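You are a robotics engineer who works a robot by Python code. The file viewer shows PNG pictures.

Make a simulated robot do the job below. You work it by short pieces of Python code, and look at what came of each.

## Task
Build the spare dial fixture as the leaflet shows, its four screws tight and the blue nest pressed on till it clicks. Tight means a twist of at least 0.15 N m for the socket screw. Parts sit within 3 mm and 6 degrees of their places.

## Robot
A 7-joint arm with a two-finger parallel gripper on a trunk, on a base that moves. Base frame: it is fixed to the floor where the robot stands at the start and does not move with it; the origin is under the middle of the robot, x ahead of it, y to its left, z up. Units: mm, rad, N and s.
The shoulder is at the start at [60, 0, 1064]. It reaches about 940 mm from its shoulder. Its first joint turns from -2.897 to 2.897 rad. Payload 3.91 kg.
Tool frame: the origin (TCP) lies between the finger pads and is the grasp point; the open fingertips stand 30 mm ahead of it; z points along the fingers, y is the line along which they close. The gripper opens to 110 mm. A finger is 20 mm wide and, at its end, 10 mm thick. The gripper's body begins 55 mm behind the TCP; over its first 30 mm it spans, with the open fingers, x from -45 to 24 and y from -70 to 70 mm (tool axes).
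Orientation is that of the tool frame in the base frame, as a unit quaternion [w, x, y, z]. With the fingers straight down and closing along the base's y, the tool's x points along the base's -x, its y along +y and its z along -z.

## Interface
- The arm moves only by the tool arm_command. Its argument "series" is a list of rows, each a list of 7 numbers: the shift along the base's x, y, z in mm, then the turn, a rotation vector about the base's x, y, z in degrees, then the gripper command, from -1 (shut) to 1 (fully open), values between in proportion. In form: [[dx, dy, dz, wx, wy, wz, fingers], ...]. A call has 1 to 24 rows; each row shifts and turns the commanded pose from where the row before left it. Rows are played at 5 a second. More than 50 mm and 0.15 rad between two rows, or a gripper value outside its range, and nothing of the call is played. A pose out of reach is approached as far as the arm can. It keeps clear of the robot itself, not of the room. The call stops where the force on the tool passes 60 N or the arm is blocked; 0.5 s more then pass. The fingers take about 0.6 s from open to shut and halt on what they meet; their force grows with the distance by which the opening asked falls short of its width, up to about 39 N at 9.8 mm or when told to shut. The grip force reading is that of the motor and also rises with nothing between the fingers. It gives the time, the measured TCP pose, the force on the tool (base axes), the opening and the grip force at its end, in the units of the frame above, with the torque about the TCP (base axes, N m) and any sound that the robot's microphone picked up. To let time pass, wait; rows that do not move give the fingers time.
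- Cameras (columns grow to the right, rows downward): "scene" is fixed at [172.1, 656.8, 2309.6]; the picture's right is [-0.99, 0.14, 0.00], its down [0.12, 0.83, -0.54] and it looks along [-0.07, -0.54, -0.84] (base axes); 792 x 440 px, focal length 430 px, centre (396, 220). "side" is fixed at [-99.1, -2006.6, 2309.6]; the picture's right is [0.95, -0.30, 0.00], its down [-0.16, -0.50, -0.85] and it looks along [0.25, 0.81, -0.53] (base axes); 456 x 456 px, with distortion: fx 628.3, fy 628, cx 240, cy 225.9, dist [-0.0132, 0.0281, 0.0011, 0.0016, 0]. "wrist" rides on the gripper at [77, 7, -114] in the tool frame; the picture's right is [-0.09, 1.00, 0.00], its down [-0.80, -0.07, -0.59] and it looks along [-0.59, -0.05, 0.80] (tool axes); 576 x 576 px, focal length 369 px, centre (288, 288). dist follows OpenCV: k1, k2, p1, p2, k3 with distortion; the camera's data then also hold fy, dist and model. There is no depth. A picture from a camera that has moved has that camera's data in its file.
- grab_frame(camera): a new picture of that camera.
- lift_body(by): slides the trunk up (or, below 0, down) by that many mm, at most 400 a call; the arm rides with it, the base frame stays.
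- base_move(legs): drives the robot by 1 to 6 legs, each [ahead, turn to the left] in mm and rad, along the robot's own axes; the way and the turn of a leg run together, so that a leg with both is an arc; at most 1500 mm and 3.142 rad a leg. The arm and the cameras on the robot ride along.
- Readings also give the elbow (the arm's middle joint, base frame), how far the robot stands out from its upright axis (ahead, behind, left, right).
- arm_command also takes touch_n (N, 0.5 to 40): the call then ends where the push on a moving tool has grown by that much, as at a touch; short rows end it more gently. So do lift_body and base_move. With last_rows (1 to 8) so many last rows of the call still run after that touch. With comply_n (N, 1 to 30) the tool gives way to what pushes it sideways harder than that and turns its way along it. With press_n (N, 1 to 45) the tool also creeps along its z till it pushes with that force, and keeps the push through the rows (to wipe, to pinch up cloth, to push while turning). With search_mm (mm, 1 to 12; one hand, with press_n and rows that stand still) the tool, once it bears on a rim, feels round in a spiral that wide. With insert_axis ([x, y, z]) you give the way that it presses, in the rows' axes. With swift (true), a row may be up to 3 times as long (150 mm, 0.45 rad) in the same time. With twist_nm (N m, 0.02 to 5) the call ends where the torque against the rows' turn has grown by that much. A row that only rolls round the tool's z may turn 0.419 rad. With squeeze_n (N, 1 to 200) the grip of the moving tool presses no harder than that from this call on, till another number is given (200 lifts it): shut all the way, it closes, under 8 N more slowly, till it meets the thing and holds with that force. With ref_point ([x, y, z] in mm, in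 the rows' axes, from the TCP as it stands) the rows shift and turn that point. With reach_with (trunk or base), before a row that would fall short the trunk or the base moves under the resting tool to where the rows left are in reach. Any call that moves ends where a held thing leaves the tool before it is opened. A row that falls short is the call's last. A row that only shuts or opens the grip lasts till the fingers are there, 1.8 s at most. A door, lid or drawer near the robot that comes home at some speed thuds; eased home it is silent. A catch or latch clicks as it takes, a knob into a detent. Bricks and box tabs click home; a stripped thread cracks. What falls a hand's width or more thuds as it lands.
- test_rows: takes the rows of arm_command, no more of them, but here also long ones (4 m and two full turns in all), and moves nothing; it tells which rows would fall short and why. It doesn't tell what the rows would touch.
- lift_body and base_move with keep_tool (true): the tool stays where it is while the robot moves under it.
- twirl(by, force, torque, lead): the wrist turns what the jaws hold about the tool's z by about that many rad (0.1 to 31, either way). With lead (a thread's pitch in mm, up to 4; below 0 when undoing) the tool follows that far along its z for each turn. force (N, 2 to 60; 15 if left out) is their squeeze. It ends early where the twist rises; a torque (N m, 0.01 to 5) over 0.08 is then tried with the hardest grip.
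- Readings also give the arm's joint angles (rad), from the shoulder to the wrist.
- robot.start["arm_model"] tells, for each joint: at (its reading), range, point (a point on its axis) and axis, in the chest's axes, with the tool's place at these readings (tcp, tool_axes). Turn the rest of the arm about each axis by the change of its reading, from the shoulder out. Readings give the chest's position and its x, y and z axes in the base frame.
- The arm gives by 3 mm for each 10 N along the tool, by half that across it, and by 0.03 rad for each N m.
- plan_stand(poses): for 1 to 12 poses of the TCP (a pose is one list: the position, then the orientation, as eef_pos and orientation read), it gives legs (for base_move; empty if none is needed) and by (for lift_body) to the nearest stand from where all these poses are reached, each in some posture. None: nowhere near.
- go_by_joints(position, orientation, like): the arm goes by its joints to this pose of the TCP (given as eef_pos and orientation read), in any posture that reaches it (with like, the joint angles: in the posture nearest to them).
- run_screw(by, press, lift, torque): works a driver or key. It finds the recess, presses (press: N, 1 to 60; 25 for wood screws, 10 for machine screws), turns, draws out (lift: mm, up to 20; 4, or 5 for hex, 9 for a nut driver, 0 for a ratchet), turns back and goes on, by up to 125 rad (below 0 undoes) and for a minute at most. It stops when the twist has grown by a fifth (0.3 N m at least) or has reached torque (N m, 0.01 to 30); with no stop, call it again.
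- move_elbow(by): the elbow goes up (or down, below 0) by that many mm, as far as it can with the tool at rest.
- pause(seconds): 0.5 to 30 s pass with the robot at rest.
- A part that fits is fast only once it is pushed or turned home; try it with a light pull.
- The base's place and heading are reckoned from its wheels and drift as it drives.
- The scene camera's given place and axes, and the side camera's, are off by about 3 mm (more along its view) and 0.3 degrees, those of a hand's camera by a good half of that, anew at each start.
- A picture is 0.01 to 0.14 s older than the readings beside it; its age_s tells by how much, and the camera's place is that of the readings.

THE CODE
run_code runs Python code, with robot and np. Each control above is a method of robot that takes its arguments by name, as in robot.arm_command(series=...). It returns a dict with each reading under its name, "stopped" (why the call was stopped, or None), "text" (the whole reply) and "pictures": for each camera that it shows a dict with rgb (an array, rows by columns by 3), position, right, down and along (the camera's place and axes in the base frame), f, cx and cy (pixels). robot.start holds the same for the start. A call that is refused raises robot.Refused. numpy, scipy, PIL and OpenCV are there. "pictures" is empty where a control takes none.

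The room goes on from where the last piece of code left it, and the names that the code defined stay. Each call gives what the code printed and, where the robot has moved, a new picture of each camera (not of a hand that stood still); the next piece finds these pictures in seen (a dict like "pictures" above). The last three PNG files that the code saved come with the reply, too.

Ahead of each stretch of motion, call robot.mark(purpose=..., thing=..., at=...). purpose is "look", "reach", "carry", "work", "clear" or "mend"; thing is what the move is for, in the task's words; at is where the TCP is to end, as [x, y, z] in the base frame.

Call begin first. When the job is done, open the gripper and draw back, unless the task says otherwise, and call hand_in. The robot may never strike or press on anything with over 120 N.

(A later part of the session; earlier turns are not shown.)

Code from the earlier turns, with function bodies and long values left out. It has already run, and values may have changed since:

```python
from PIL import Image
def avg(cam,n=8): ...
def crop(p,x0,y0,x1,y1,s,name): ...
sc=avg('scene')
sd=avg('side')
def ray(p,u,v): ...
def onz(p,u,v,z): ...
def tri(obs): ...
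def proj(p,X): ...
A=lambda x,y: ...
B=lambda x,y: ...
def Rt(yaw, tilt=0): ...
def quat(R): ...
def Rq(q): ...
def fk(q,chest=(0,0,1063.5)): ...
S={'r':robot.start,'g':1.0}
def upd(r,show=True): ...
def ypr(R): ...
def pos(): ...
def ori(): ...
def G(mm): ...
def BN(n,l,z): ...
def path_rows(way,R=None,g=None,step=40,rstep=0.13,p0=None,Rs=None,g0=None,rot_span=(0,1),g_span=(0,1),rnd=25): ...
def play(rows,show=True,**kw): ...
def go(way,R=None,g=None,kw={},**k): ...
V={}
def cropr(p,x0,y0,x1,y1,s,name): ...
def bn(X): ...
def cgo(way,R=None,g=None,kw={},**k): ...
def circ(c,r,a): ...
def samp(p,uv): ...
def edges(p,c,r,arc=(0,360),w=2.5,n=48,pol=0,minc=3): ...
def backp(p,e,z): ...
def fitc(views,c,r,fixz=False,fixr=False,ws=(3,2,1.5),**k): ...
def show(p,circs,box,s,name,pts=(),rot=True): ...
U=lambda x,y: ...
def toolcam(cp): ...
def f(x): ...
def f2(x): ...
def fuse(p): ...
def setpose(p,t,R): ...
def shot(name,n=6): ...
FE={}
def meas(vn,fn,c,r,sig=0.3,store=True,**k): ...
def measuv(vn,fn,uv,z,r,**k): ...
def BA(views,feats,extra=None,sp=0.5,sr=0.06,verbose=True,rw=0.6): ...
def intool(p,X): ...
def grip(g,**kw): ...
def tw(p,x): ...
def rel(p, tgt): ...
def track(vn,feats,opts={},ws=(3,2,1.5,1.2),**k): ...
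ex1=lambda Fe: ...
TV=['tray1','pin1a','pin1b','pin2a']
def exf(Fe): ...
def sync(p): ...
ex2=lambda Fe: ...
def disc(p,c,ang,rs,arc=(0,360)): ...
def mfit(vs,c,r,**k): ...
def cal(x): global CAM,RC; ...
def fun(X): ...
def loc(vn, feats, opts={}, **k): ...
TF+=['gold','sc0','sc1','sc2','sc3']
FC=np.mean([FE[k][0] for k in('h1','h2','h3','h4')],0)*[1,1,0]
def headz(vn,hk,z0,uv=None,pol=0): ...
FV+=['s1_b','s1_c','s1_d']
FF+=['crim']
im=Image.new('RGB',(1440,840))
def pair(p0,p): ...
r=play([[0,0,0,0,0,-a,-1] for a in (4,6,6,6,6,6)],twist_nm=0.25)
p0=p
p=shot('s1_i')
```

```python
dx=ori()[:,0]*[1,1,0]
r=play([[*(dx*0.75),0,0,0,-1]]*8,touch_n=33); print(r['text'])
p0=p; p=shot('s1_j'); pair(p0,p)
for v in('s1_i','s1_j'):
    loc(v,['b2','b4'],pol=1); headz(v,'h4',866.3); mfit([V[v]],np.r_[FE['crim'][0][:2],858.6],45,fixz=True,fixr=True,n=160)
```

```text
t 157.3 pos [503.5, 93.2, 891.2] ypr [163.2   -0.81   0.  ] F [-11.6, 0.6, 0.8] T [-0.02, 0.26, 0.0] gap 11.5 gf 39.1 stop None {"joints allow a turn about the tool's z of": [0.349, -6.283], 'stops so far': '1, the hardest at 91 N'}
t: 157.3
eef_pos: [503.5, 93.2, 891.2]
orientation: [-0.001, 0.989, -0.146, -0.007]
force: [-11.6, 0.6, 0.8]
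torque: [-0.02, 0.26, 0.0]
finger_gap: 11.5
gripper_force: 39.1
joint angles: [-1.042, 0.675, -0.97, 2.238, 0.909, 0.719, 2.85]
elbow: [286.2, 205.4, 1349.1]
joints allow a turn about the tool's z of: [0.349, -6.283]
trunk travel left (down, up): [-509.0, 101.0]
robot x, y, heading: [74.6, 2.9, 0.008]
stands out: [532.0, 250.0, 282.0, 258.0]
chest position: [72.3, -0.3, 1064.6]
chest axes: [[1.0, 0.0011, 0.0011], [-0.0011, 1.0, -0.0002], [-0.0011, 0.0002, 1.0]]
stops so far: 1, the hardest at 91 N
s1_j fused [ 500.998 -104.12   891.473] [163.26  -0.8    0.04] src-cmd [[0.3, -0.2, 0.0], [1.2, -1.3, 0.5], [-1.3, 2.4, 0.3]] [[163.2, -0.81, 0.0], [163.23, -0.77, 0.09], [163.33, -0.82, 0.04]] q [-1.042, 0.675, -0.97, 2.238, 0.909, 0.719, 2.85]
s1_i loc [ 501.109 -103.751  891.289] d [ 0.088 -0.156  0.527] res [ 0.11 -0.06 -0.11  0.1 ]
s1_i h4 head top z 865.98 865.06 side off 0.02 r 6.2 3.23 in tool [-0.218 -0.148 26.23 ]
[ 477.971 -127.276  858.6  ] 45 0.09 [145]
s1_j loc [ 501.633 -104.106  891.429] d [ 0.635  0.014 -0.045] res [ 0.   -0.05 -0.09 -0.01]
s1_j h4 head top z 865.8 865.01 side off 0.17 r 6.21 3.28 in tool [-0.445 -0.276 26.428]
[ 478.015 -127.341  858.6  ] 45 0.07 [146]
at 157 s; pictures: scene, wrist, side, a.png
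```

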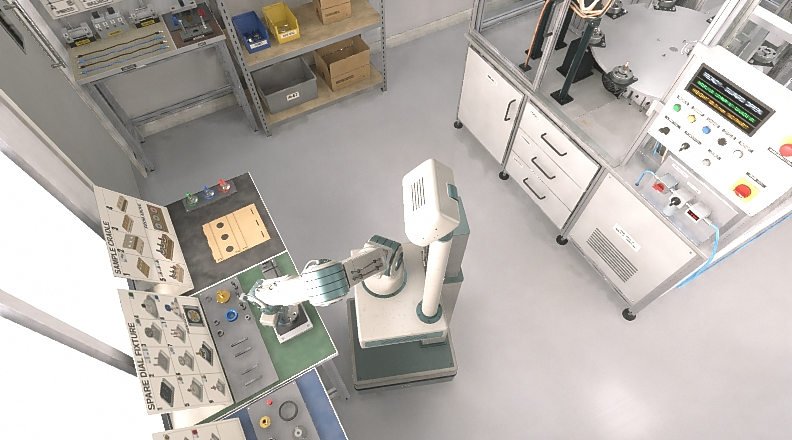

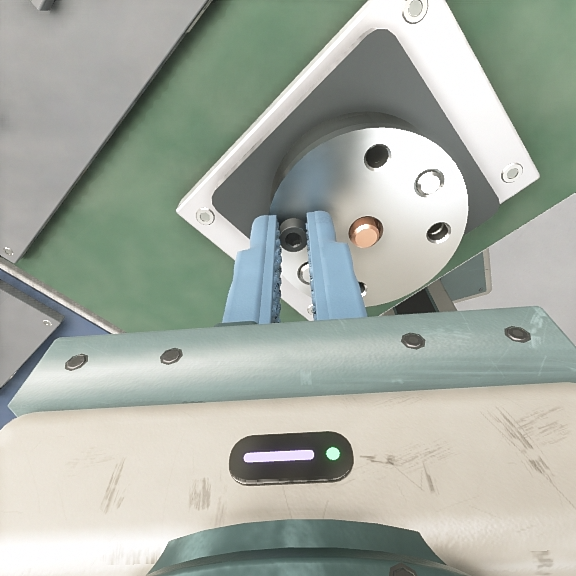

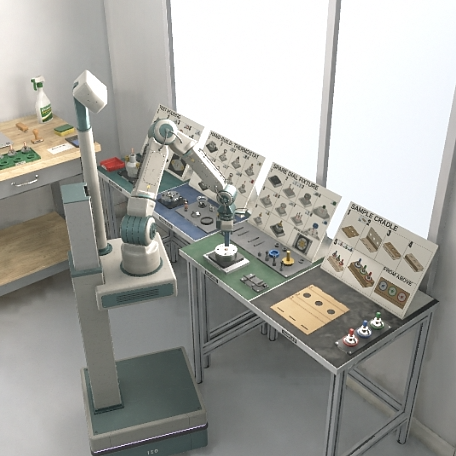

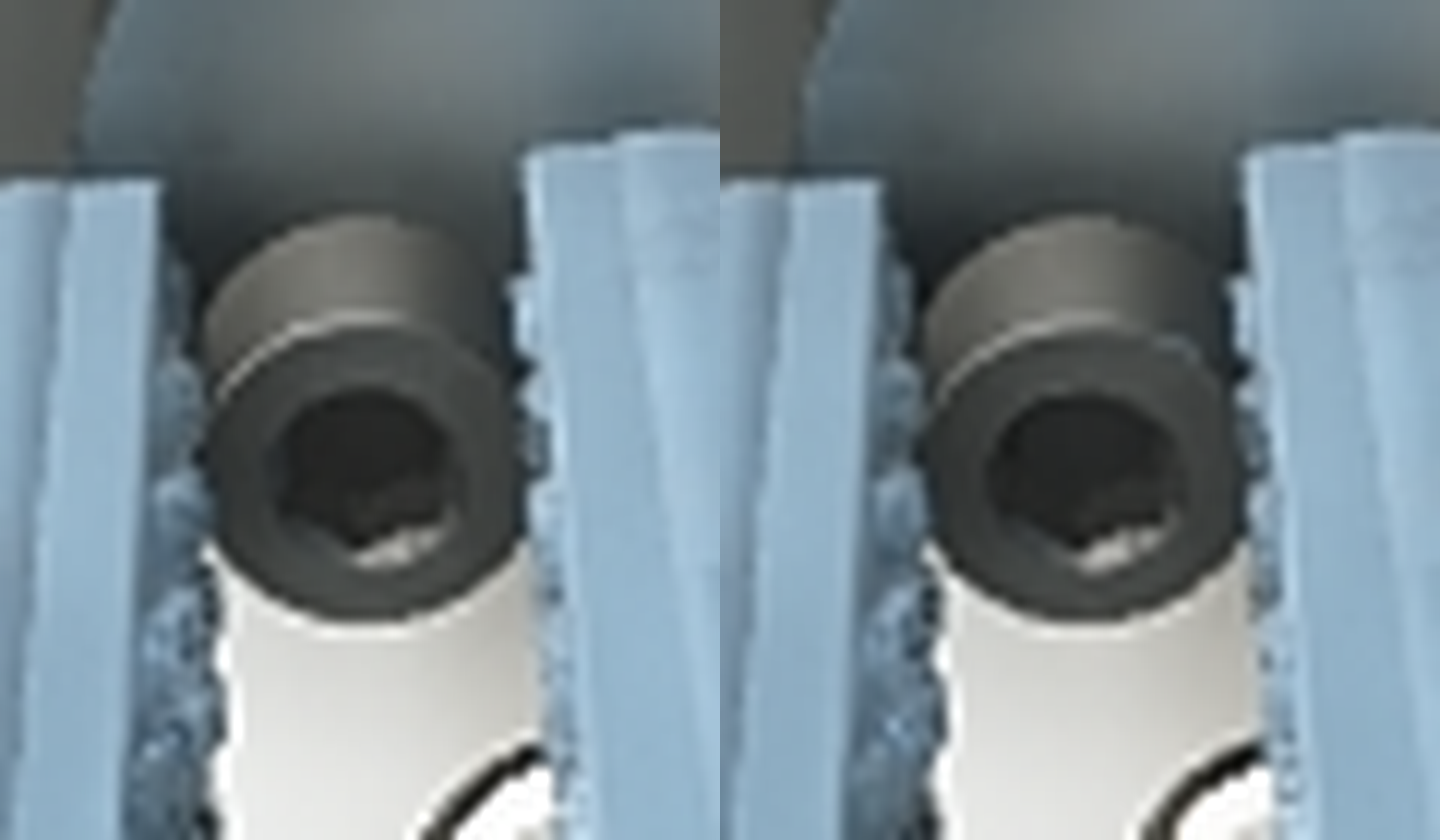

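```python
r=play([[*(-dx*3),0,0,0,-1]]*2+[[0,0,2,0,0,0,-1]]*3)
fs=[r['force'][2]]
for i in range(6):
    if r['force'][2]<-30 or r['finger_gap']<10 or r['eef_pos'][2]>893.2: break
    r=play([[0,0,1.5,0,0,0,-1]]); fs.append(r['force'][2])
    if fs[-1]>fs[-2]-1: break
print(fs)
p0=p; p=shot('s1_k'); pair(p0,p)
```

```text
t 158.5 pos [503.3, 93.3, 891.2] ypr [163.2   -0.1    0.13] F [1.6, -2.0, -19.3] T [-0.03, -0.04, 0.01] gap 11.5 gf 39.1 stop None {"joints allow a turn about the tool's z of": [0.349, -6.283], 'stops so far': '1, the hardest at 91 N'}
t 158.8 pos [503.3, 93.3, 891.2] ypr [163.2   -0.1    0.13] F [-0.3, -1.9, -23.1] T [-0.03, -0.03, 0.0] gap 11.5 gf 38.9 stop None {"joints allow a turn about the tool's z of": [0.349, -6.283], 'stops so far': '1, the hardest at 91 N'}
t 159.3 pos [504.0, 92.8, 892.7] ypr [162.98  -0.11   0.02] F [-2.0, -2.0, -24.3] T [0.05, 0.02, -0.16] gap 11.0 gf 38.2 stop None {"joints allow a turn about the tool's z of": [0.349, -6.283], 'stops so far': '1, the hardest at 91 N'}
t 159.8 pos [503.9, 94.9, 893.6] ypr [162.86  -0.21   0.15] F [-2.6, -2.8, -24.0] T [-0.06, 0.05, -0.18] gap 10.9 gf 39.0 stop None {"joints allow a turn about the tool's z of": [0.349, -6.283], 'stops so far': '1, the hardest at 91 N'}
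[-19.3, -23.1, -24.3, -24.0]
s1_k fused [ 501.669 -103.232  894.608] [162.93  -0.16   0.09] src-cmd [[1.3, 1.2, 2.4], [2.1, -0.3, 4.3], [-1.2, 2.7, 3.5]] [[162.86, -0.21, 0.15], [162.95, -0.04, 0.0], [162.99, -0.24, 0.12]] q [-1.061, 0.661, -0.981, 2.248, 0.904, 0.707, 2.864]
at 160 s; pictures: scene, wrist, side, a.png
```

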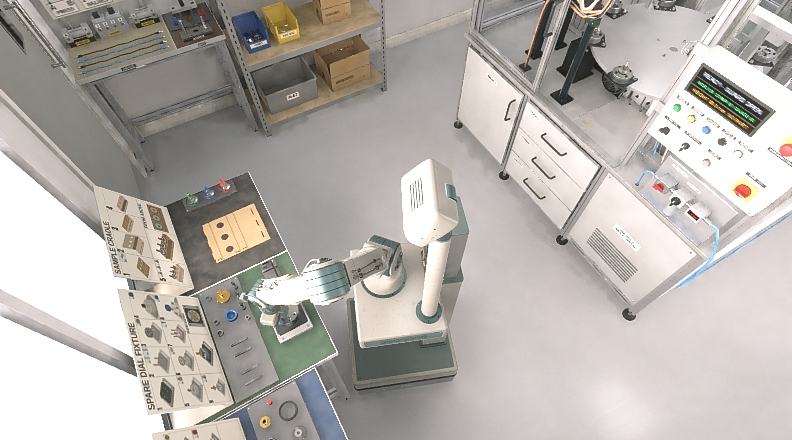

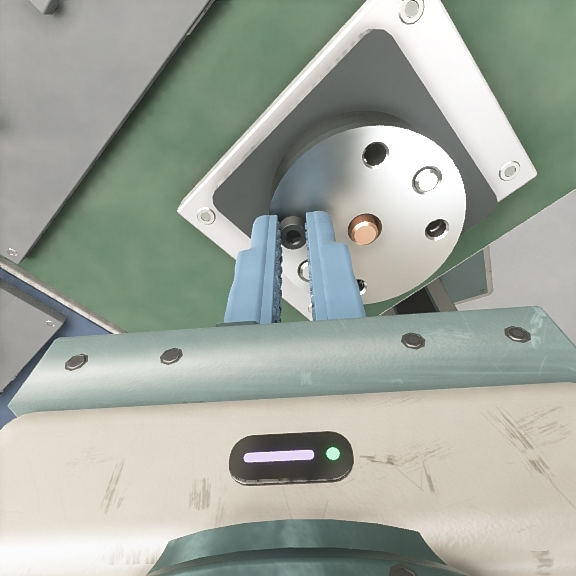

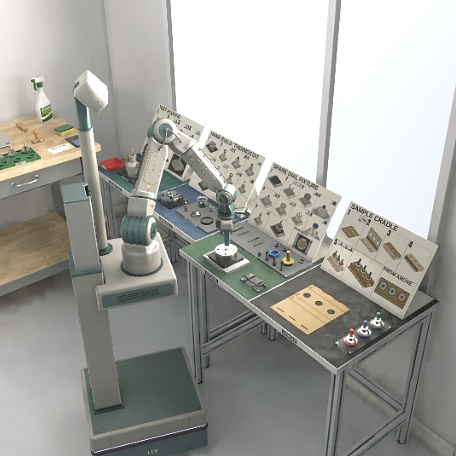

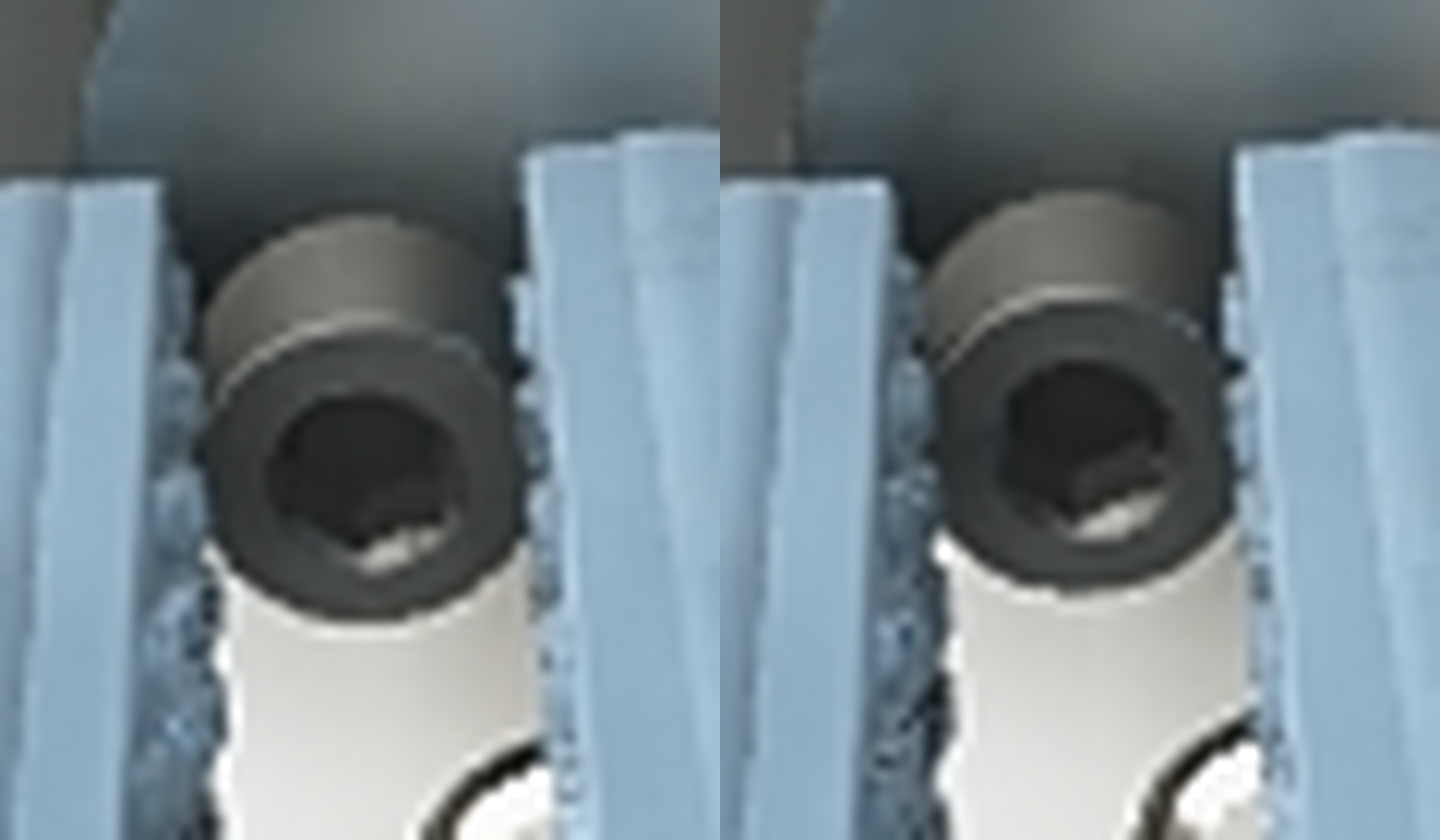

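```python
robot.mark(purpose='clear',thing='socket screw 1',at=list(pos()+[0,0,25]))
grip(G(27))
S['cmd']=pos(); S['cR']=ori()
p=shot('s1_l'); loc('s1_l',['b2','b4'],pol=1); headz('s1_l','h4',866.3)
im=Image.new('RGB',(1600,900)); im.paste(crop(V['hs_c'],0,225,160,405,5,'a.png'),(0,0)); im.paste(crop(V['pl_b'],0,190,160,370,5,'a.png'),(800,0)); im.save('b.png')
im=Image.new('RGB',(1600,800)); im.paste(crop(sc,252,253,292,293,20,'a.png'),(0,0)); im.paste(crop(sd,235,262,275,302,20,'a.png'),(800,0)); im.save('c.png')
pair(V['s1_k'],p)
```

```text
t 161.8 pos [503.9, 95.1, 893.5] ypr [162.75  -0.11   0.02] F [-0.3, -0.1, -0.2] T [0.0, -0.01, 0.0] gap 26.7 gf 0.1 stop None {'mean force': [-0.16, -0.67, -0.04], "joints allow a turn about the tool's z of": [0.349, -6.283], 'stops so far': '1, the hardest at 91 N'}
s1_l fused [ 501.546 -102.823  893.948] [162.65  -0.13  -0.03] src-cmd [[0.0, 0.0, 0.0], [-0.1, -0.2, 0.8], [-2.2, 0.9, 0.6]] [[162.75, -0.11, 0.02], [162.64, -0.14, -0.01], [162.57, -0.13, -0.1]] q [-1.058, 0.665, -0.979, 2.246, 0.908, 0.709, 2.866]
drop b4 44 4.410049957629821
s1_l loc [ 501.434 -103.752  894.108] d [-0.113 -0.929  0.159] res [ 0.1  -0.06]
s1_l h4 head top z 866.35 865.59 side off 0.09 r 6.3 3.34 in tool [-0.378 -0.028 28.519]
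at 162 s; pictures: scene, wrist, side, b.png, c.png, a.png
```

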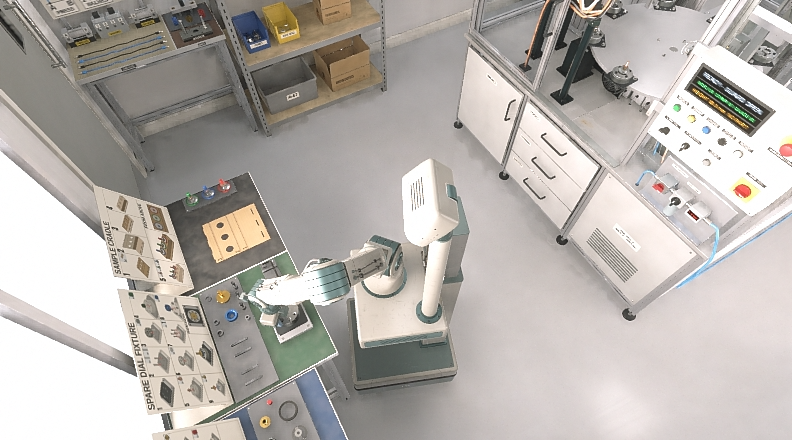

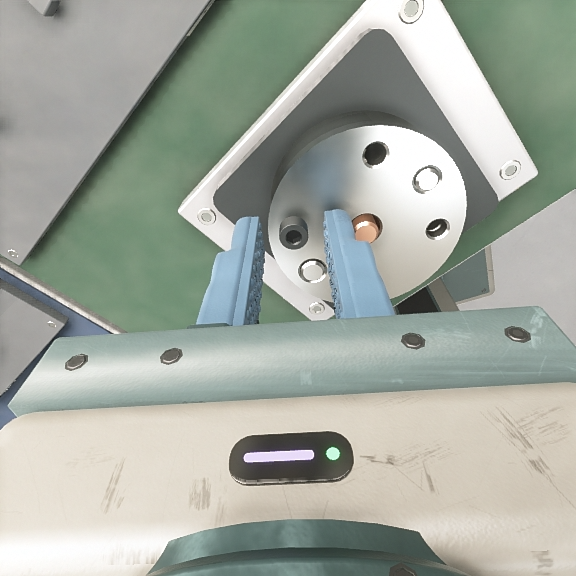

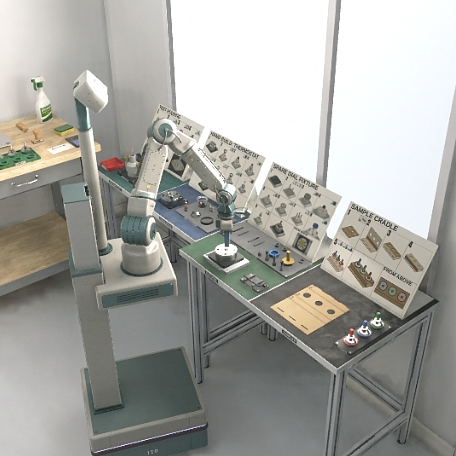

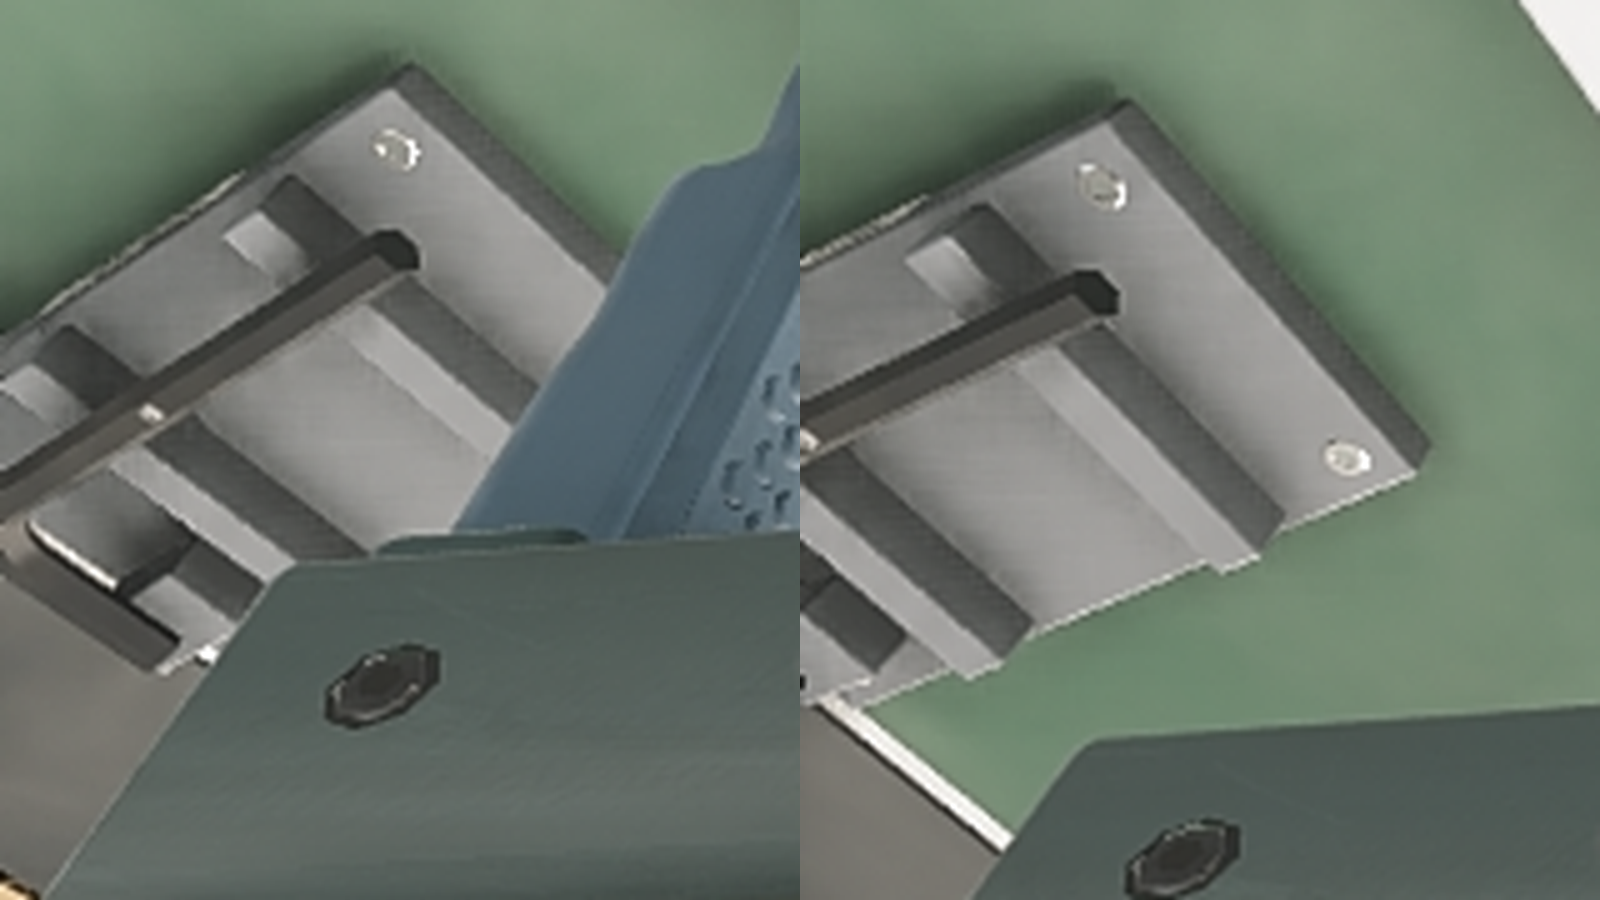

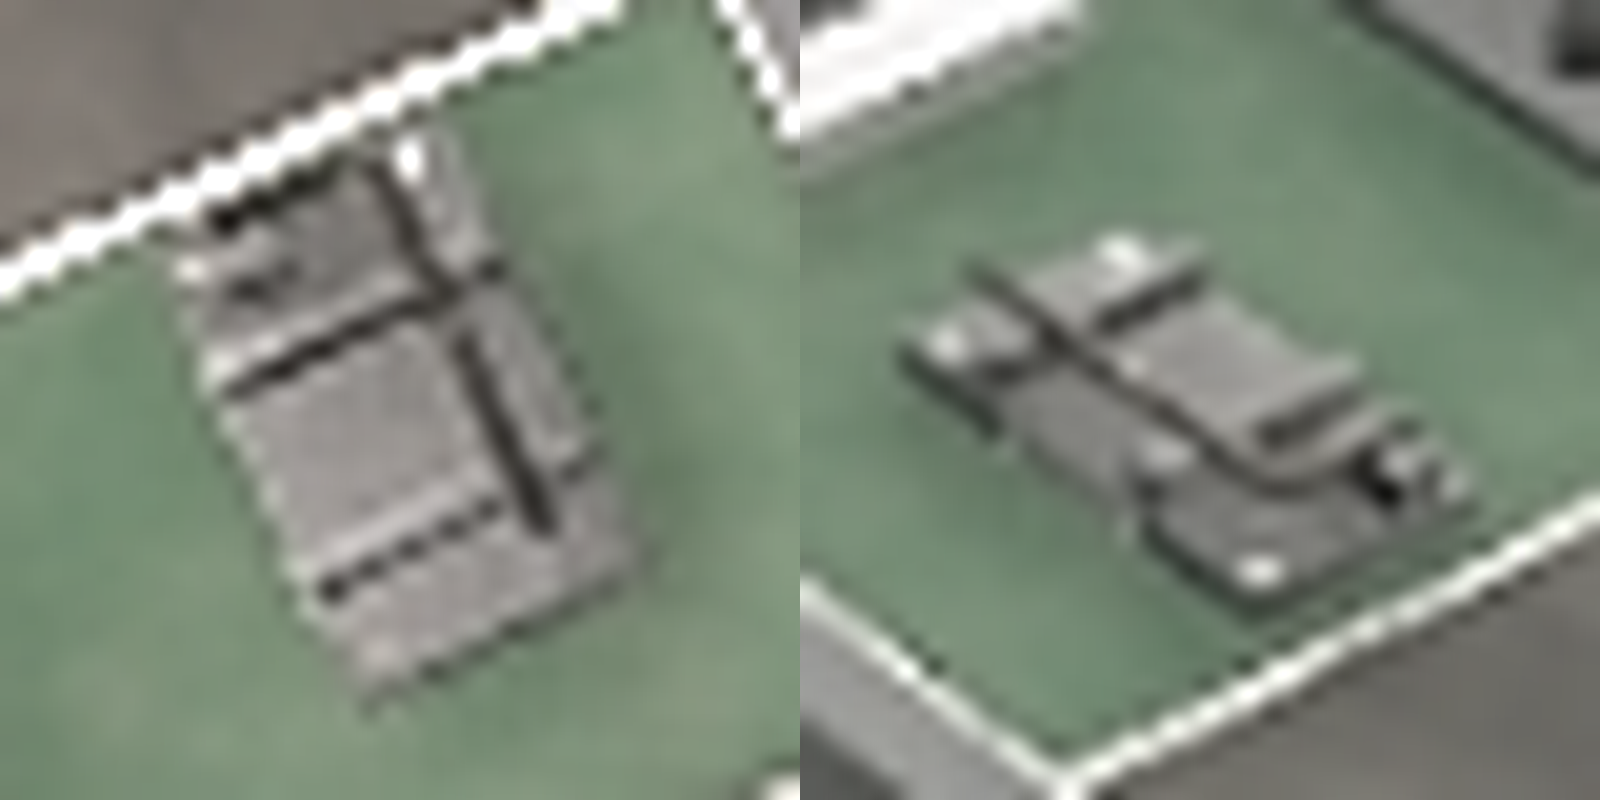

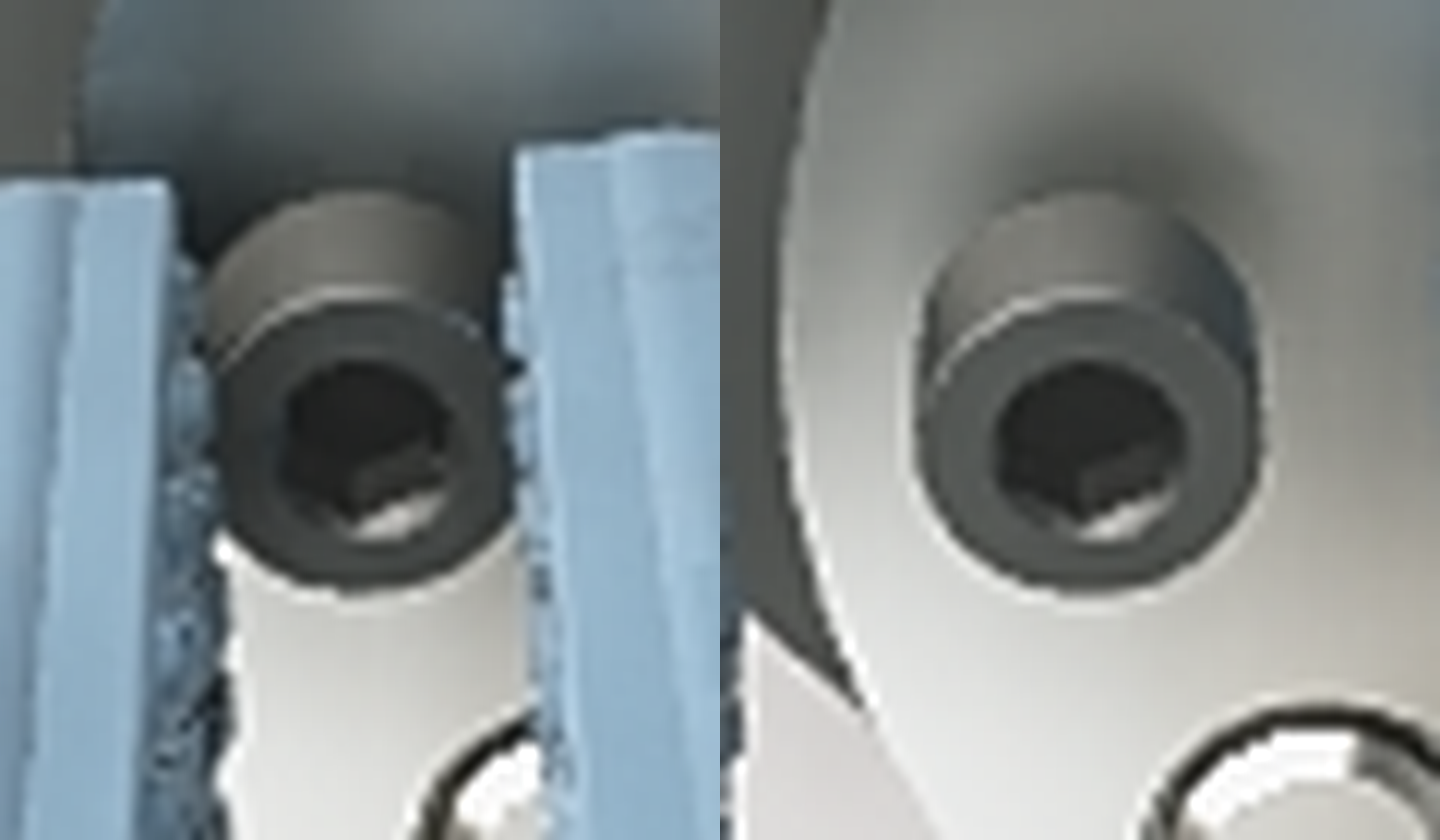

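```python
FE['sc3']=(BN(603.5,-330.6,853.8),6.2)
def reach_screw(i,yaw,name):
    tg=FE['sc%d'%i][0]*[1,1,0]+[0,0,877.6]
    robot.mark(purpose='reach',thing='socket screw %d'%(i+1),at=list(tg))
    c=S['cmd']; cgo([np.r_[c[:2],915],np.r_[tg[:2],912],tg],Rt(yaw,0),G(27),rnd=16,rot_span=(0.06,0.88),rstep=0.148,step=30)
    p=shot(name)
    h=mfit([p],np.r_[FE['sc%d'%i][0][:2],853.8],6.2,fixz=True,ws=(5,3,2,1.5)); print('head in tool',intool(p,h[0]))
    show(p,[h]+[FE[k] for k in('blue','bluehole','gold','b3','b4','bolt')]+[FE['sc%d'%j] for j in range(i+1,4)],(0,0,576,330),2.8,'a.png')
    return p,h
sync(V['s1_l'])
p,h=reach_screw(1,-85,'s2_a')
```

```text
t 165.6 pos [649.3, 9.3, 886.5] ypr [-84.25   0.01  -0.16] F [0.5, -0.3, -0.7] T [-0.02, 0.0, 0.0] gap 26.7 gf 0.0 stop None {"joints allow a turn about the tool's z of": [2.269, -5.236], 'stops so far': '1, the hardest at 91 N'}
   read-cmd [-0.581  1.528  8.9  ] bn [ 604.349 -237.569  886.5  ]
s2_a fused [ 603.751 -237.777  885.995] [-84.33   0.02  -0.19] src-cmd [[0.0, 1.6, 8.9], [0.1, 1.0, 8.5], [-1.8, 1.6, 7.8]] [[-84.25, 0.01, -0.16], [-84.37, -0.01, -0.14], [-84.36, 0.05, -0.27]] q [-0.393, 0.738, -0.513, 1.782, 0.501, 0.757, 1.091]
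[ 605.229 -238.271  853.8  ] 6.38 0.11 [48]
head in tool [-0.06   1.665 32.189]
at 166 s; pictures: scene, wrist, side, a.png
```

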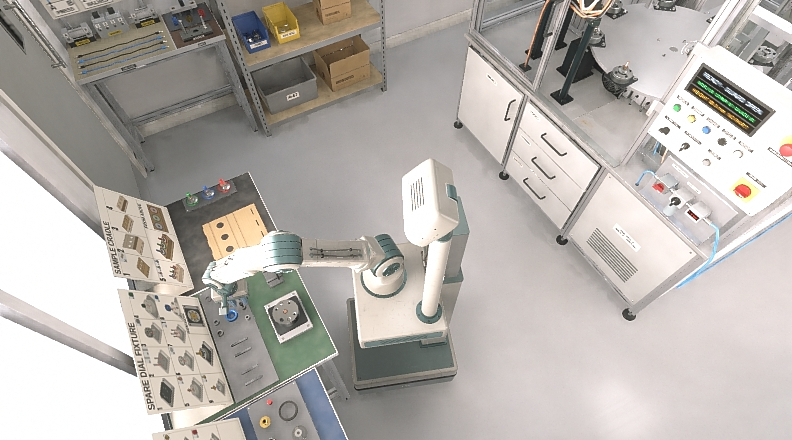

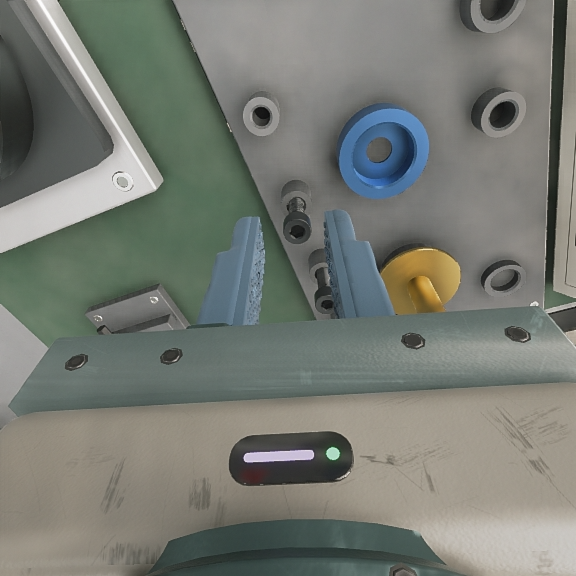

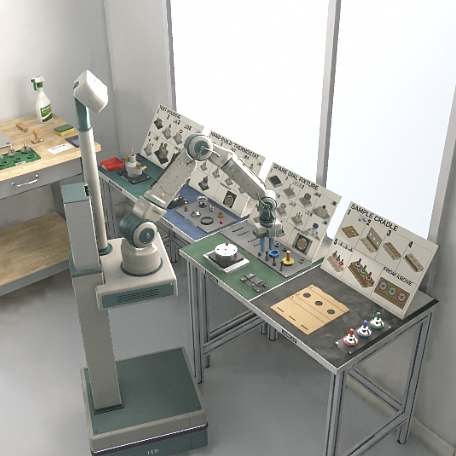

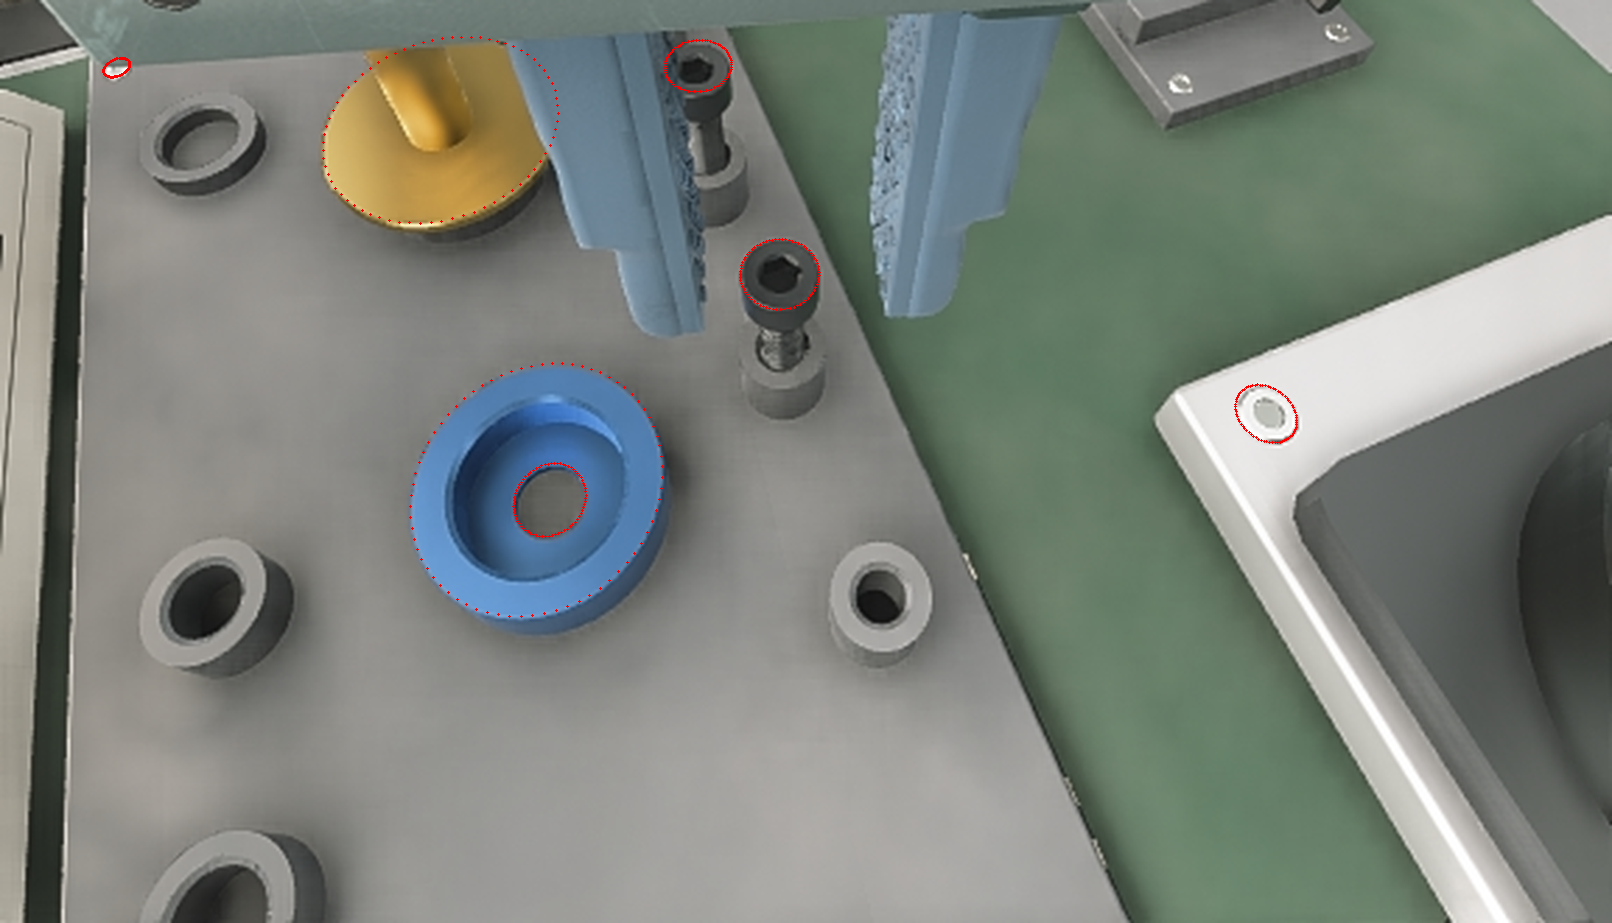

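```python
p=V['s2_a']; track('s2_a',['blue','bluehole','sc1']); track('s2_a',['b3'],pol=1); TV.append('s2_a')
BA(FV+TV,FF+TF,lambda Fe:exf(Fe)+ex2(Fe)+[(Fe['sc%d'%i][0][2]-Fe['sc1'][0][2])/0.1 for i in(0,2,3)],verbose=False)
for k in ['gold','blue','bluehole','sc1','sc2','sc3','h1','h2','h3','h4','crim']: print(k,bn(FE[k][0]),round(FE[k][1],2))
t=intool(p,FE['sc1'][0]); print(bn(p['t']),t)
sync(p)
cgo(S['cmd']+p['Rt']@(t-[0,0,23.6]),g=G(19),step=6)
p=shot('s2_b'); loc('s2_b',['blue','bluehole']); print(intool(p,FE['sc1'][0]))
```

```text
gold [ 655.003 -313.752  823.303] 24.75
blue [ 653.236 -232.021  821.344] 21.58
bluehole [ 653.213 -232.029  810.63 ] 6.5
sc1 [ 604.742 -239.229  852.541] 6.34
sc2 [ 604.194 -285.063  852.552] 6.29
sc3 [ 603.742 -331.13   852.541] 6.27
h1 [ 453.795 -103.225  827.819] 4.43
h2 [ 453.264 -150.247  827.965] 4.41
h3 [ 500.402 -150.963  827.885] 4.59
h4 [ 500.87  -103.577  827.884] 4.6
crim [ 478.128 -126.851  858.401] 45.09
[ 603.613 -237.948  886.226] [-0.917  1.548 33.68 ]
t 167.1 pos [652.0, 8.6, 873.9] ypr [-84.49   0.02  -0.32] F [0.2, -0.2, -0.6] T [-0.04, 0.0, 0.02] gap 18.7 gf 0.0 stop None {"joints allow a turn about the tool's z of": [2.269, -5.236], 'stops so far': '1, the hardest at 91 N'}
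   read-cmd [ 1.636  0.688 -2.241] bn [ 606.582 -239.241  873.9  ]
s2_b fused [ 605.408 -240.446  874.317] [-84.47  -0.03  -0.19] src-cmd [[1.8, 0.0, -2.2], [1.3, -1.4, -1.0], [-1.3, -2.2, -2.2]] [[-84.49, 0.02, -0.32], [-84.47, -0.01, -0.08], [-84.45, -0.09, -0.16]] q [-0.38, 0.761, -0.501, 1.775, 0.513, 0.74, 1.082]
s2_b loc [ 605.52  -239.8    874.117] d [ 0.112  0.646 -0.199] res [ 0.05 -0.04 -0.07 -0.05]
[ 0.331 -0.837 21.579]
at 167 s; pictures: scene, wrist, side
```

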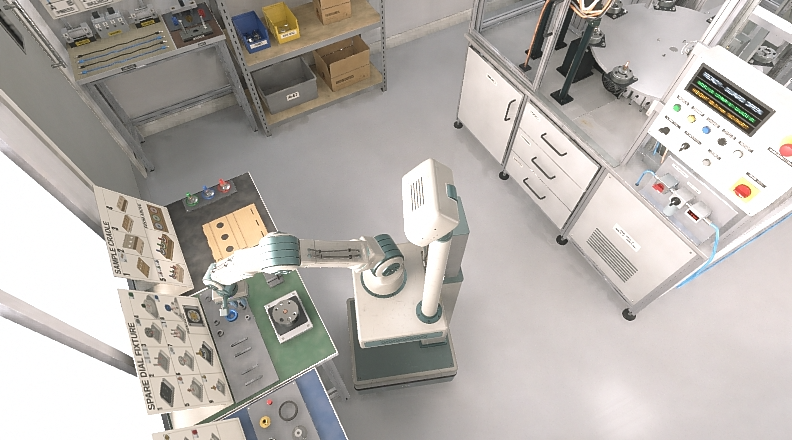

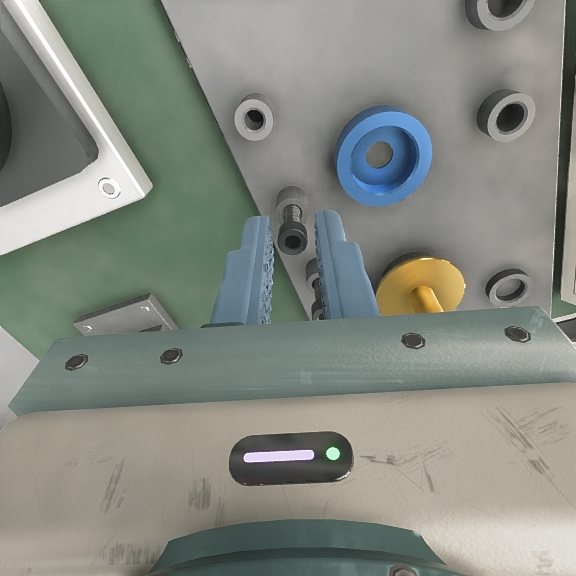

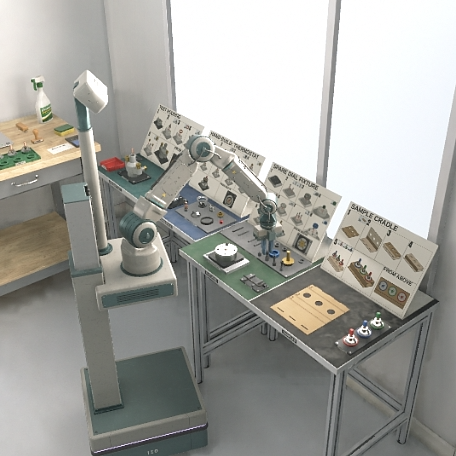

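```python
def take_screw(p,t):
    sync(p); d=p['Rt']@(t-[0,0,23.8])
    if np.linalg.norm(d)>0.9: cgo(S['cmd']+d,g=G(19))
    grip(-1)
def carry_screw(i,hk,yaw,name,bolts):
    tg=FE[hk][0]*[1,1,0]+BN(0.4,0,934)
    robot.mark(purpose='carry',thing='socket screw %d'%(i+1),at=list(np.r_[tg[:2],897]))
    c=S['cmd']; cgo([np.r_[c[:2],950],np.r_[tg[:2],950],tg],Rt(yaw,0),rnd=24,step=30,rot_span=(0.1,0.95),rstep=0.148)
    p=shot(name); loc(name,bolts,pol=1)
    cr=mfit([p],np.r_[FE['crim'][0][:2],858.6],45,fixz=True,fixr=True,n=160)
    h=mfit([p],tw(p,[0,0,23.6]),6.2,fixz=True); print('head',intool(p,h[0]),'hole',intool(p,FE[hk][0]),intool(p,FE[hk][0]+[0,0,31]),'cover off',bn(cr[0]-FC))
    show(p,[h,(tw(p,[0,0,68]),4),(tw(p,[0,0,31.6]),6.5),(np.r_[FE[hk][0][:2],858.6],5.5)],(240,165,350,265),11,'a.png')
    return p
FC=np.mean([FE[k][0] for k in('h1','h2','h3','h4')],0)*[1,1,0]
take_screw(V['s2_b'],intool(V['s2_b'],FE['sc1'][0]))
p=carry_screw(1,'h2',10,'s2_c',['b1','b2','b4'])
```

```text
t 167.6 pos [651.8, 7.6, 876.2] ypr [-84.49   0.02  -0.32] F [-0.3, 0.3, 0.1] T [0.0, -0.01, -0.01] gap 18.7 gf 0.0 stop None {"joints allow a turn about the tool's z of": [2.269, -5.236], 'stops so far': '1, the hardest at 91 N'}
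   read-cmd [ 1.429 -0.33  -0.141] bn [ 606.018 -240.09   876.2  ]
t 168.2 pos [651.4, 8.0, 877.3] ypr [-84.32   0.01  -0.16] F [-0.8, 0.6, -0.1] T [0.01, 0.0, 0.0] gap 11.4 gf 39.0 stop None {'mean force': [0.1, -0.02, 0.15], "joints allow a turn about the tool's z of": [2.269, -5.236], 'stops so far': '1, the hardest at 91 N'}
t 171.7 pos [478.0, 31.8, 934.0] ypr [10.1   0.24 -0.09] F [-0.1, 0.6, 0.1] T [-0.02, 0.01, -0.02] gap 11.4 gf 38.7 stop None {"joints allow a turn about the tool's z of": [4.189, -4.014], 'stops so far': '1, the hardest at 91 N'}
   read-cmd [ 1.242 -1.173  0.   ] bn [ 454.369 -151.803  934.   ]
s2_c fused [ 453.886 -152.109  934.605] [10.11  0.3  -0.13] src-cmd [[0.7, -1.6, 0.0], [0.5, -1.3, 0.9], [-0.5, -2.7, 0.9]] [[10.1, 0.24, -0.09], [10.14, 0.42, -0.12], [10.1, 0.25, -0.18]] q [-0.276, 0.271, -0.202, 2.337, 0.098, 0.548, -0.18]
s2_c loc [ 453.862 -152.118  934.59 ] d [-0.025 -0.009 -0.015] res [ 0.06  0.06 -0.02 -0.1  -0.07  0.03]
[ 477.54  -127.066  858.6  ] 45 0.14 [141]
[ 453.159 -152.089  910.991] 6.04 0.1 [48]
head [ 0.567 -0.068 23.603] hole [  0.409   1.94  106.625] [ 0.575  1.871 75.625] cover off [  0.457  -0.063 858.6  ]
at 172 s; pictures: scene, wrist, side, a.png
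```

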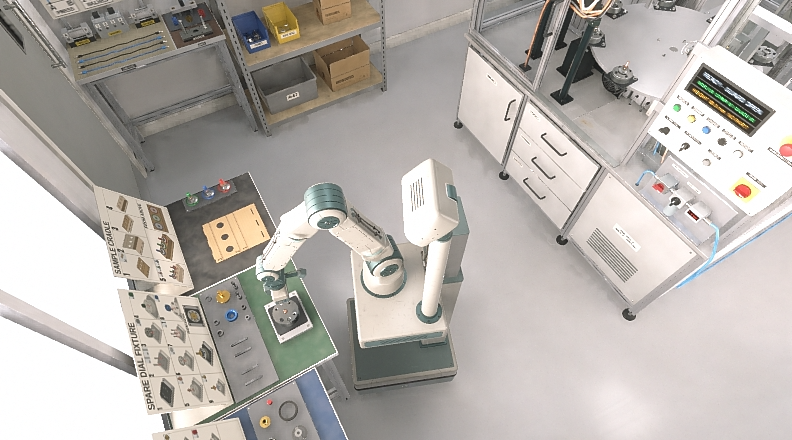

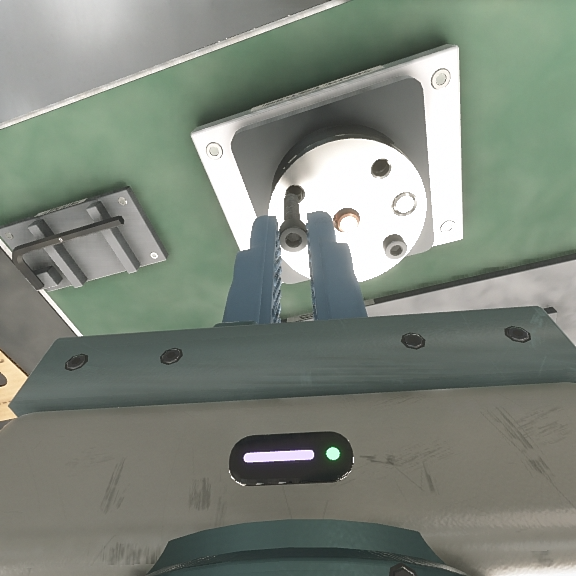

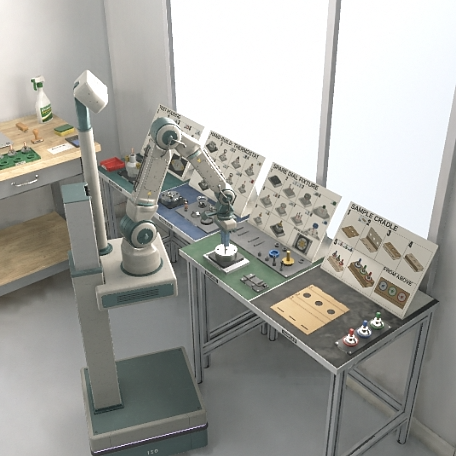

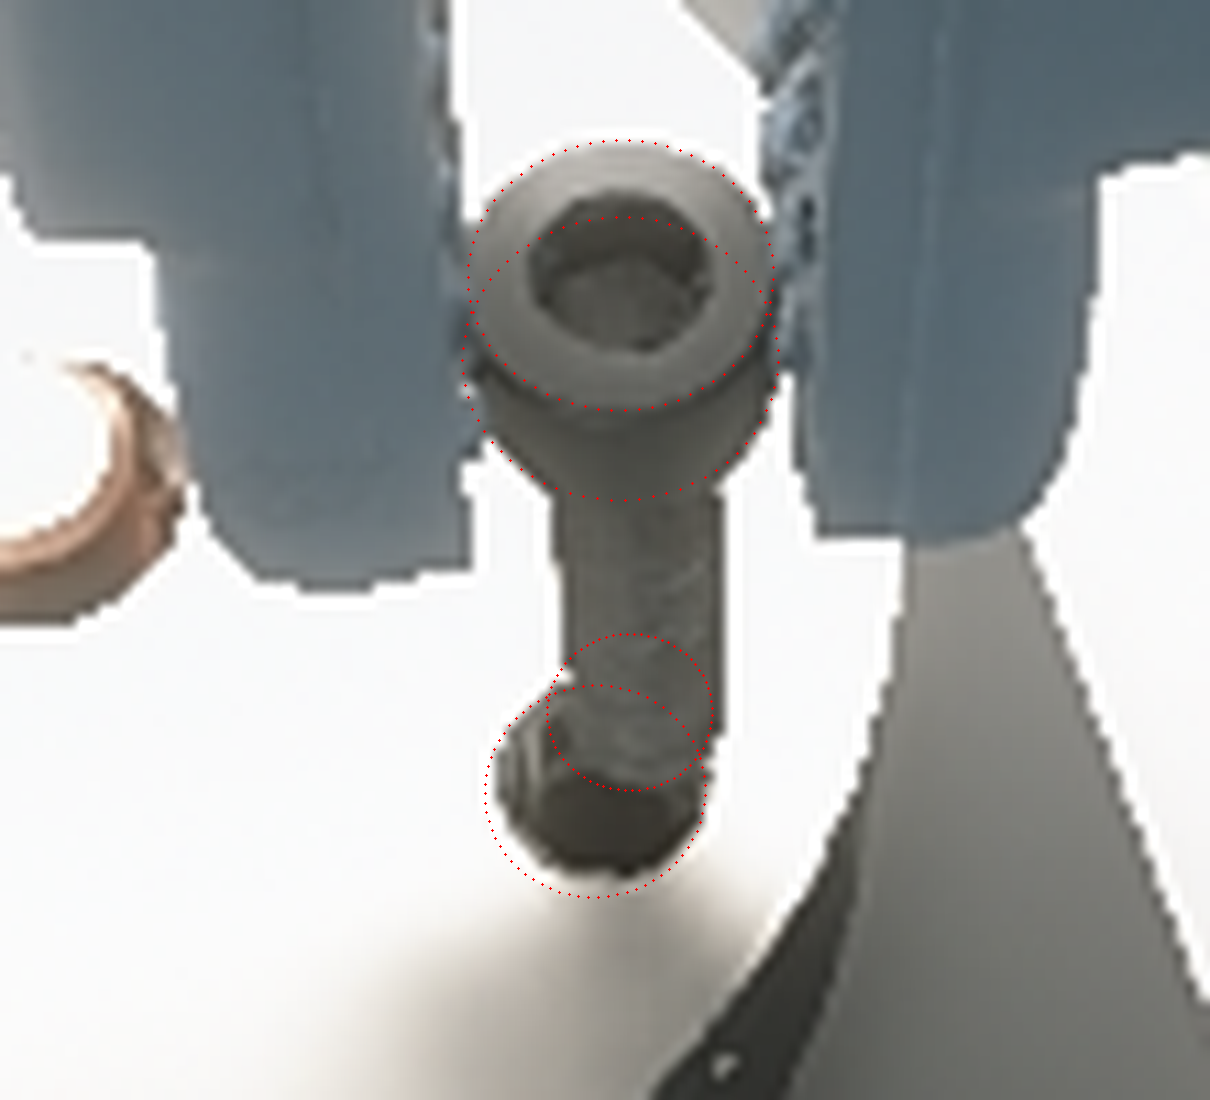

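```python
def insert_screw(p,d,hk,name,bolts):
    sync(p); c=S['cmd']+p['Rt']@np.array([d[0],d[1],0])
    r=cgo([c+[0,0,-3],c+[0,0,-42]],Rt(ypr(p['Rt'])[0],0),step=5,rnd=1,rot_span=(0.2,0.6),kw=dict(touch_n=6))
    p=shot(name); loc(name,bolts,pol=1); h=headz(name,hk,p['t'][2]-26)
    show(p,list(h)+[(np.r_[FE[hk][0][:2],858.6],5.5)],(240,165,350,265),9,'a.png'); return p
p=insert_screw(V['s2_c'],(0.2,2.1),'h2','s2_d',['b1','b2','b4'])
```

```text
t 174.2 pos [477.2, 32.0, 896.8] ypr [ 9.98 -0.24  0.09] F [-0.2, -4.2, 0.9] T [-0.07, -0.01, 0.0] gap 11.3 gf 38.8 stop stopped in row 10: the force on the tool changed by as much as was asked; the commanded pose now lies on the row's line, as far along as the tool got {"joints allow a turn about the tool's z of": [4.189, -4.014], 'stops so far': '1, the hardest at 91 N', 'stopped in row 10': "the force on the tool changed by as much as was asked; the commanded pose now lies on the row's line, as far along as the tool got"}
   read-cmd [0. 0. 0.] bn [ 453.705 -151.314  896.8  ]
s2_d fused [ 453.508 -150.907  895.96 ] [ 9.98 -0.22  0.03] src-cmd [[0.0, 0.0, 0.0], [0.2, 1.4, -0.3], [-0.7, -0.2, -2.2]] [[9.98, -0.24, 0.09], [10.04, -0.17, 0.05], [9.91, -0.25, -0.06]] q [-0.243, 0.365, -0.164, 2.365, 0.147, 0.417, -0.22]
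s2_d loc [ 453.688 -150.274  896.285] d [0.18  0.633 0.325] res [ 0.11  0.13 -0.08 -0.04  0.08 -0.09]
s2_d h2 head top z 871.87 872.02 side off 0.0 r 6.15 3.69 in tool [ 0.512 -0.085 24.265]
at 174 s; pictures: scene, wrist, side, a.png
```

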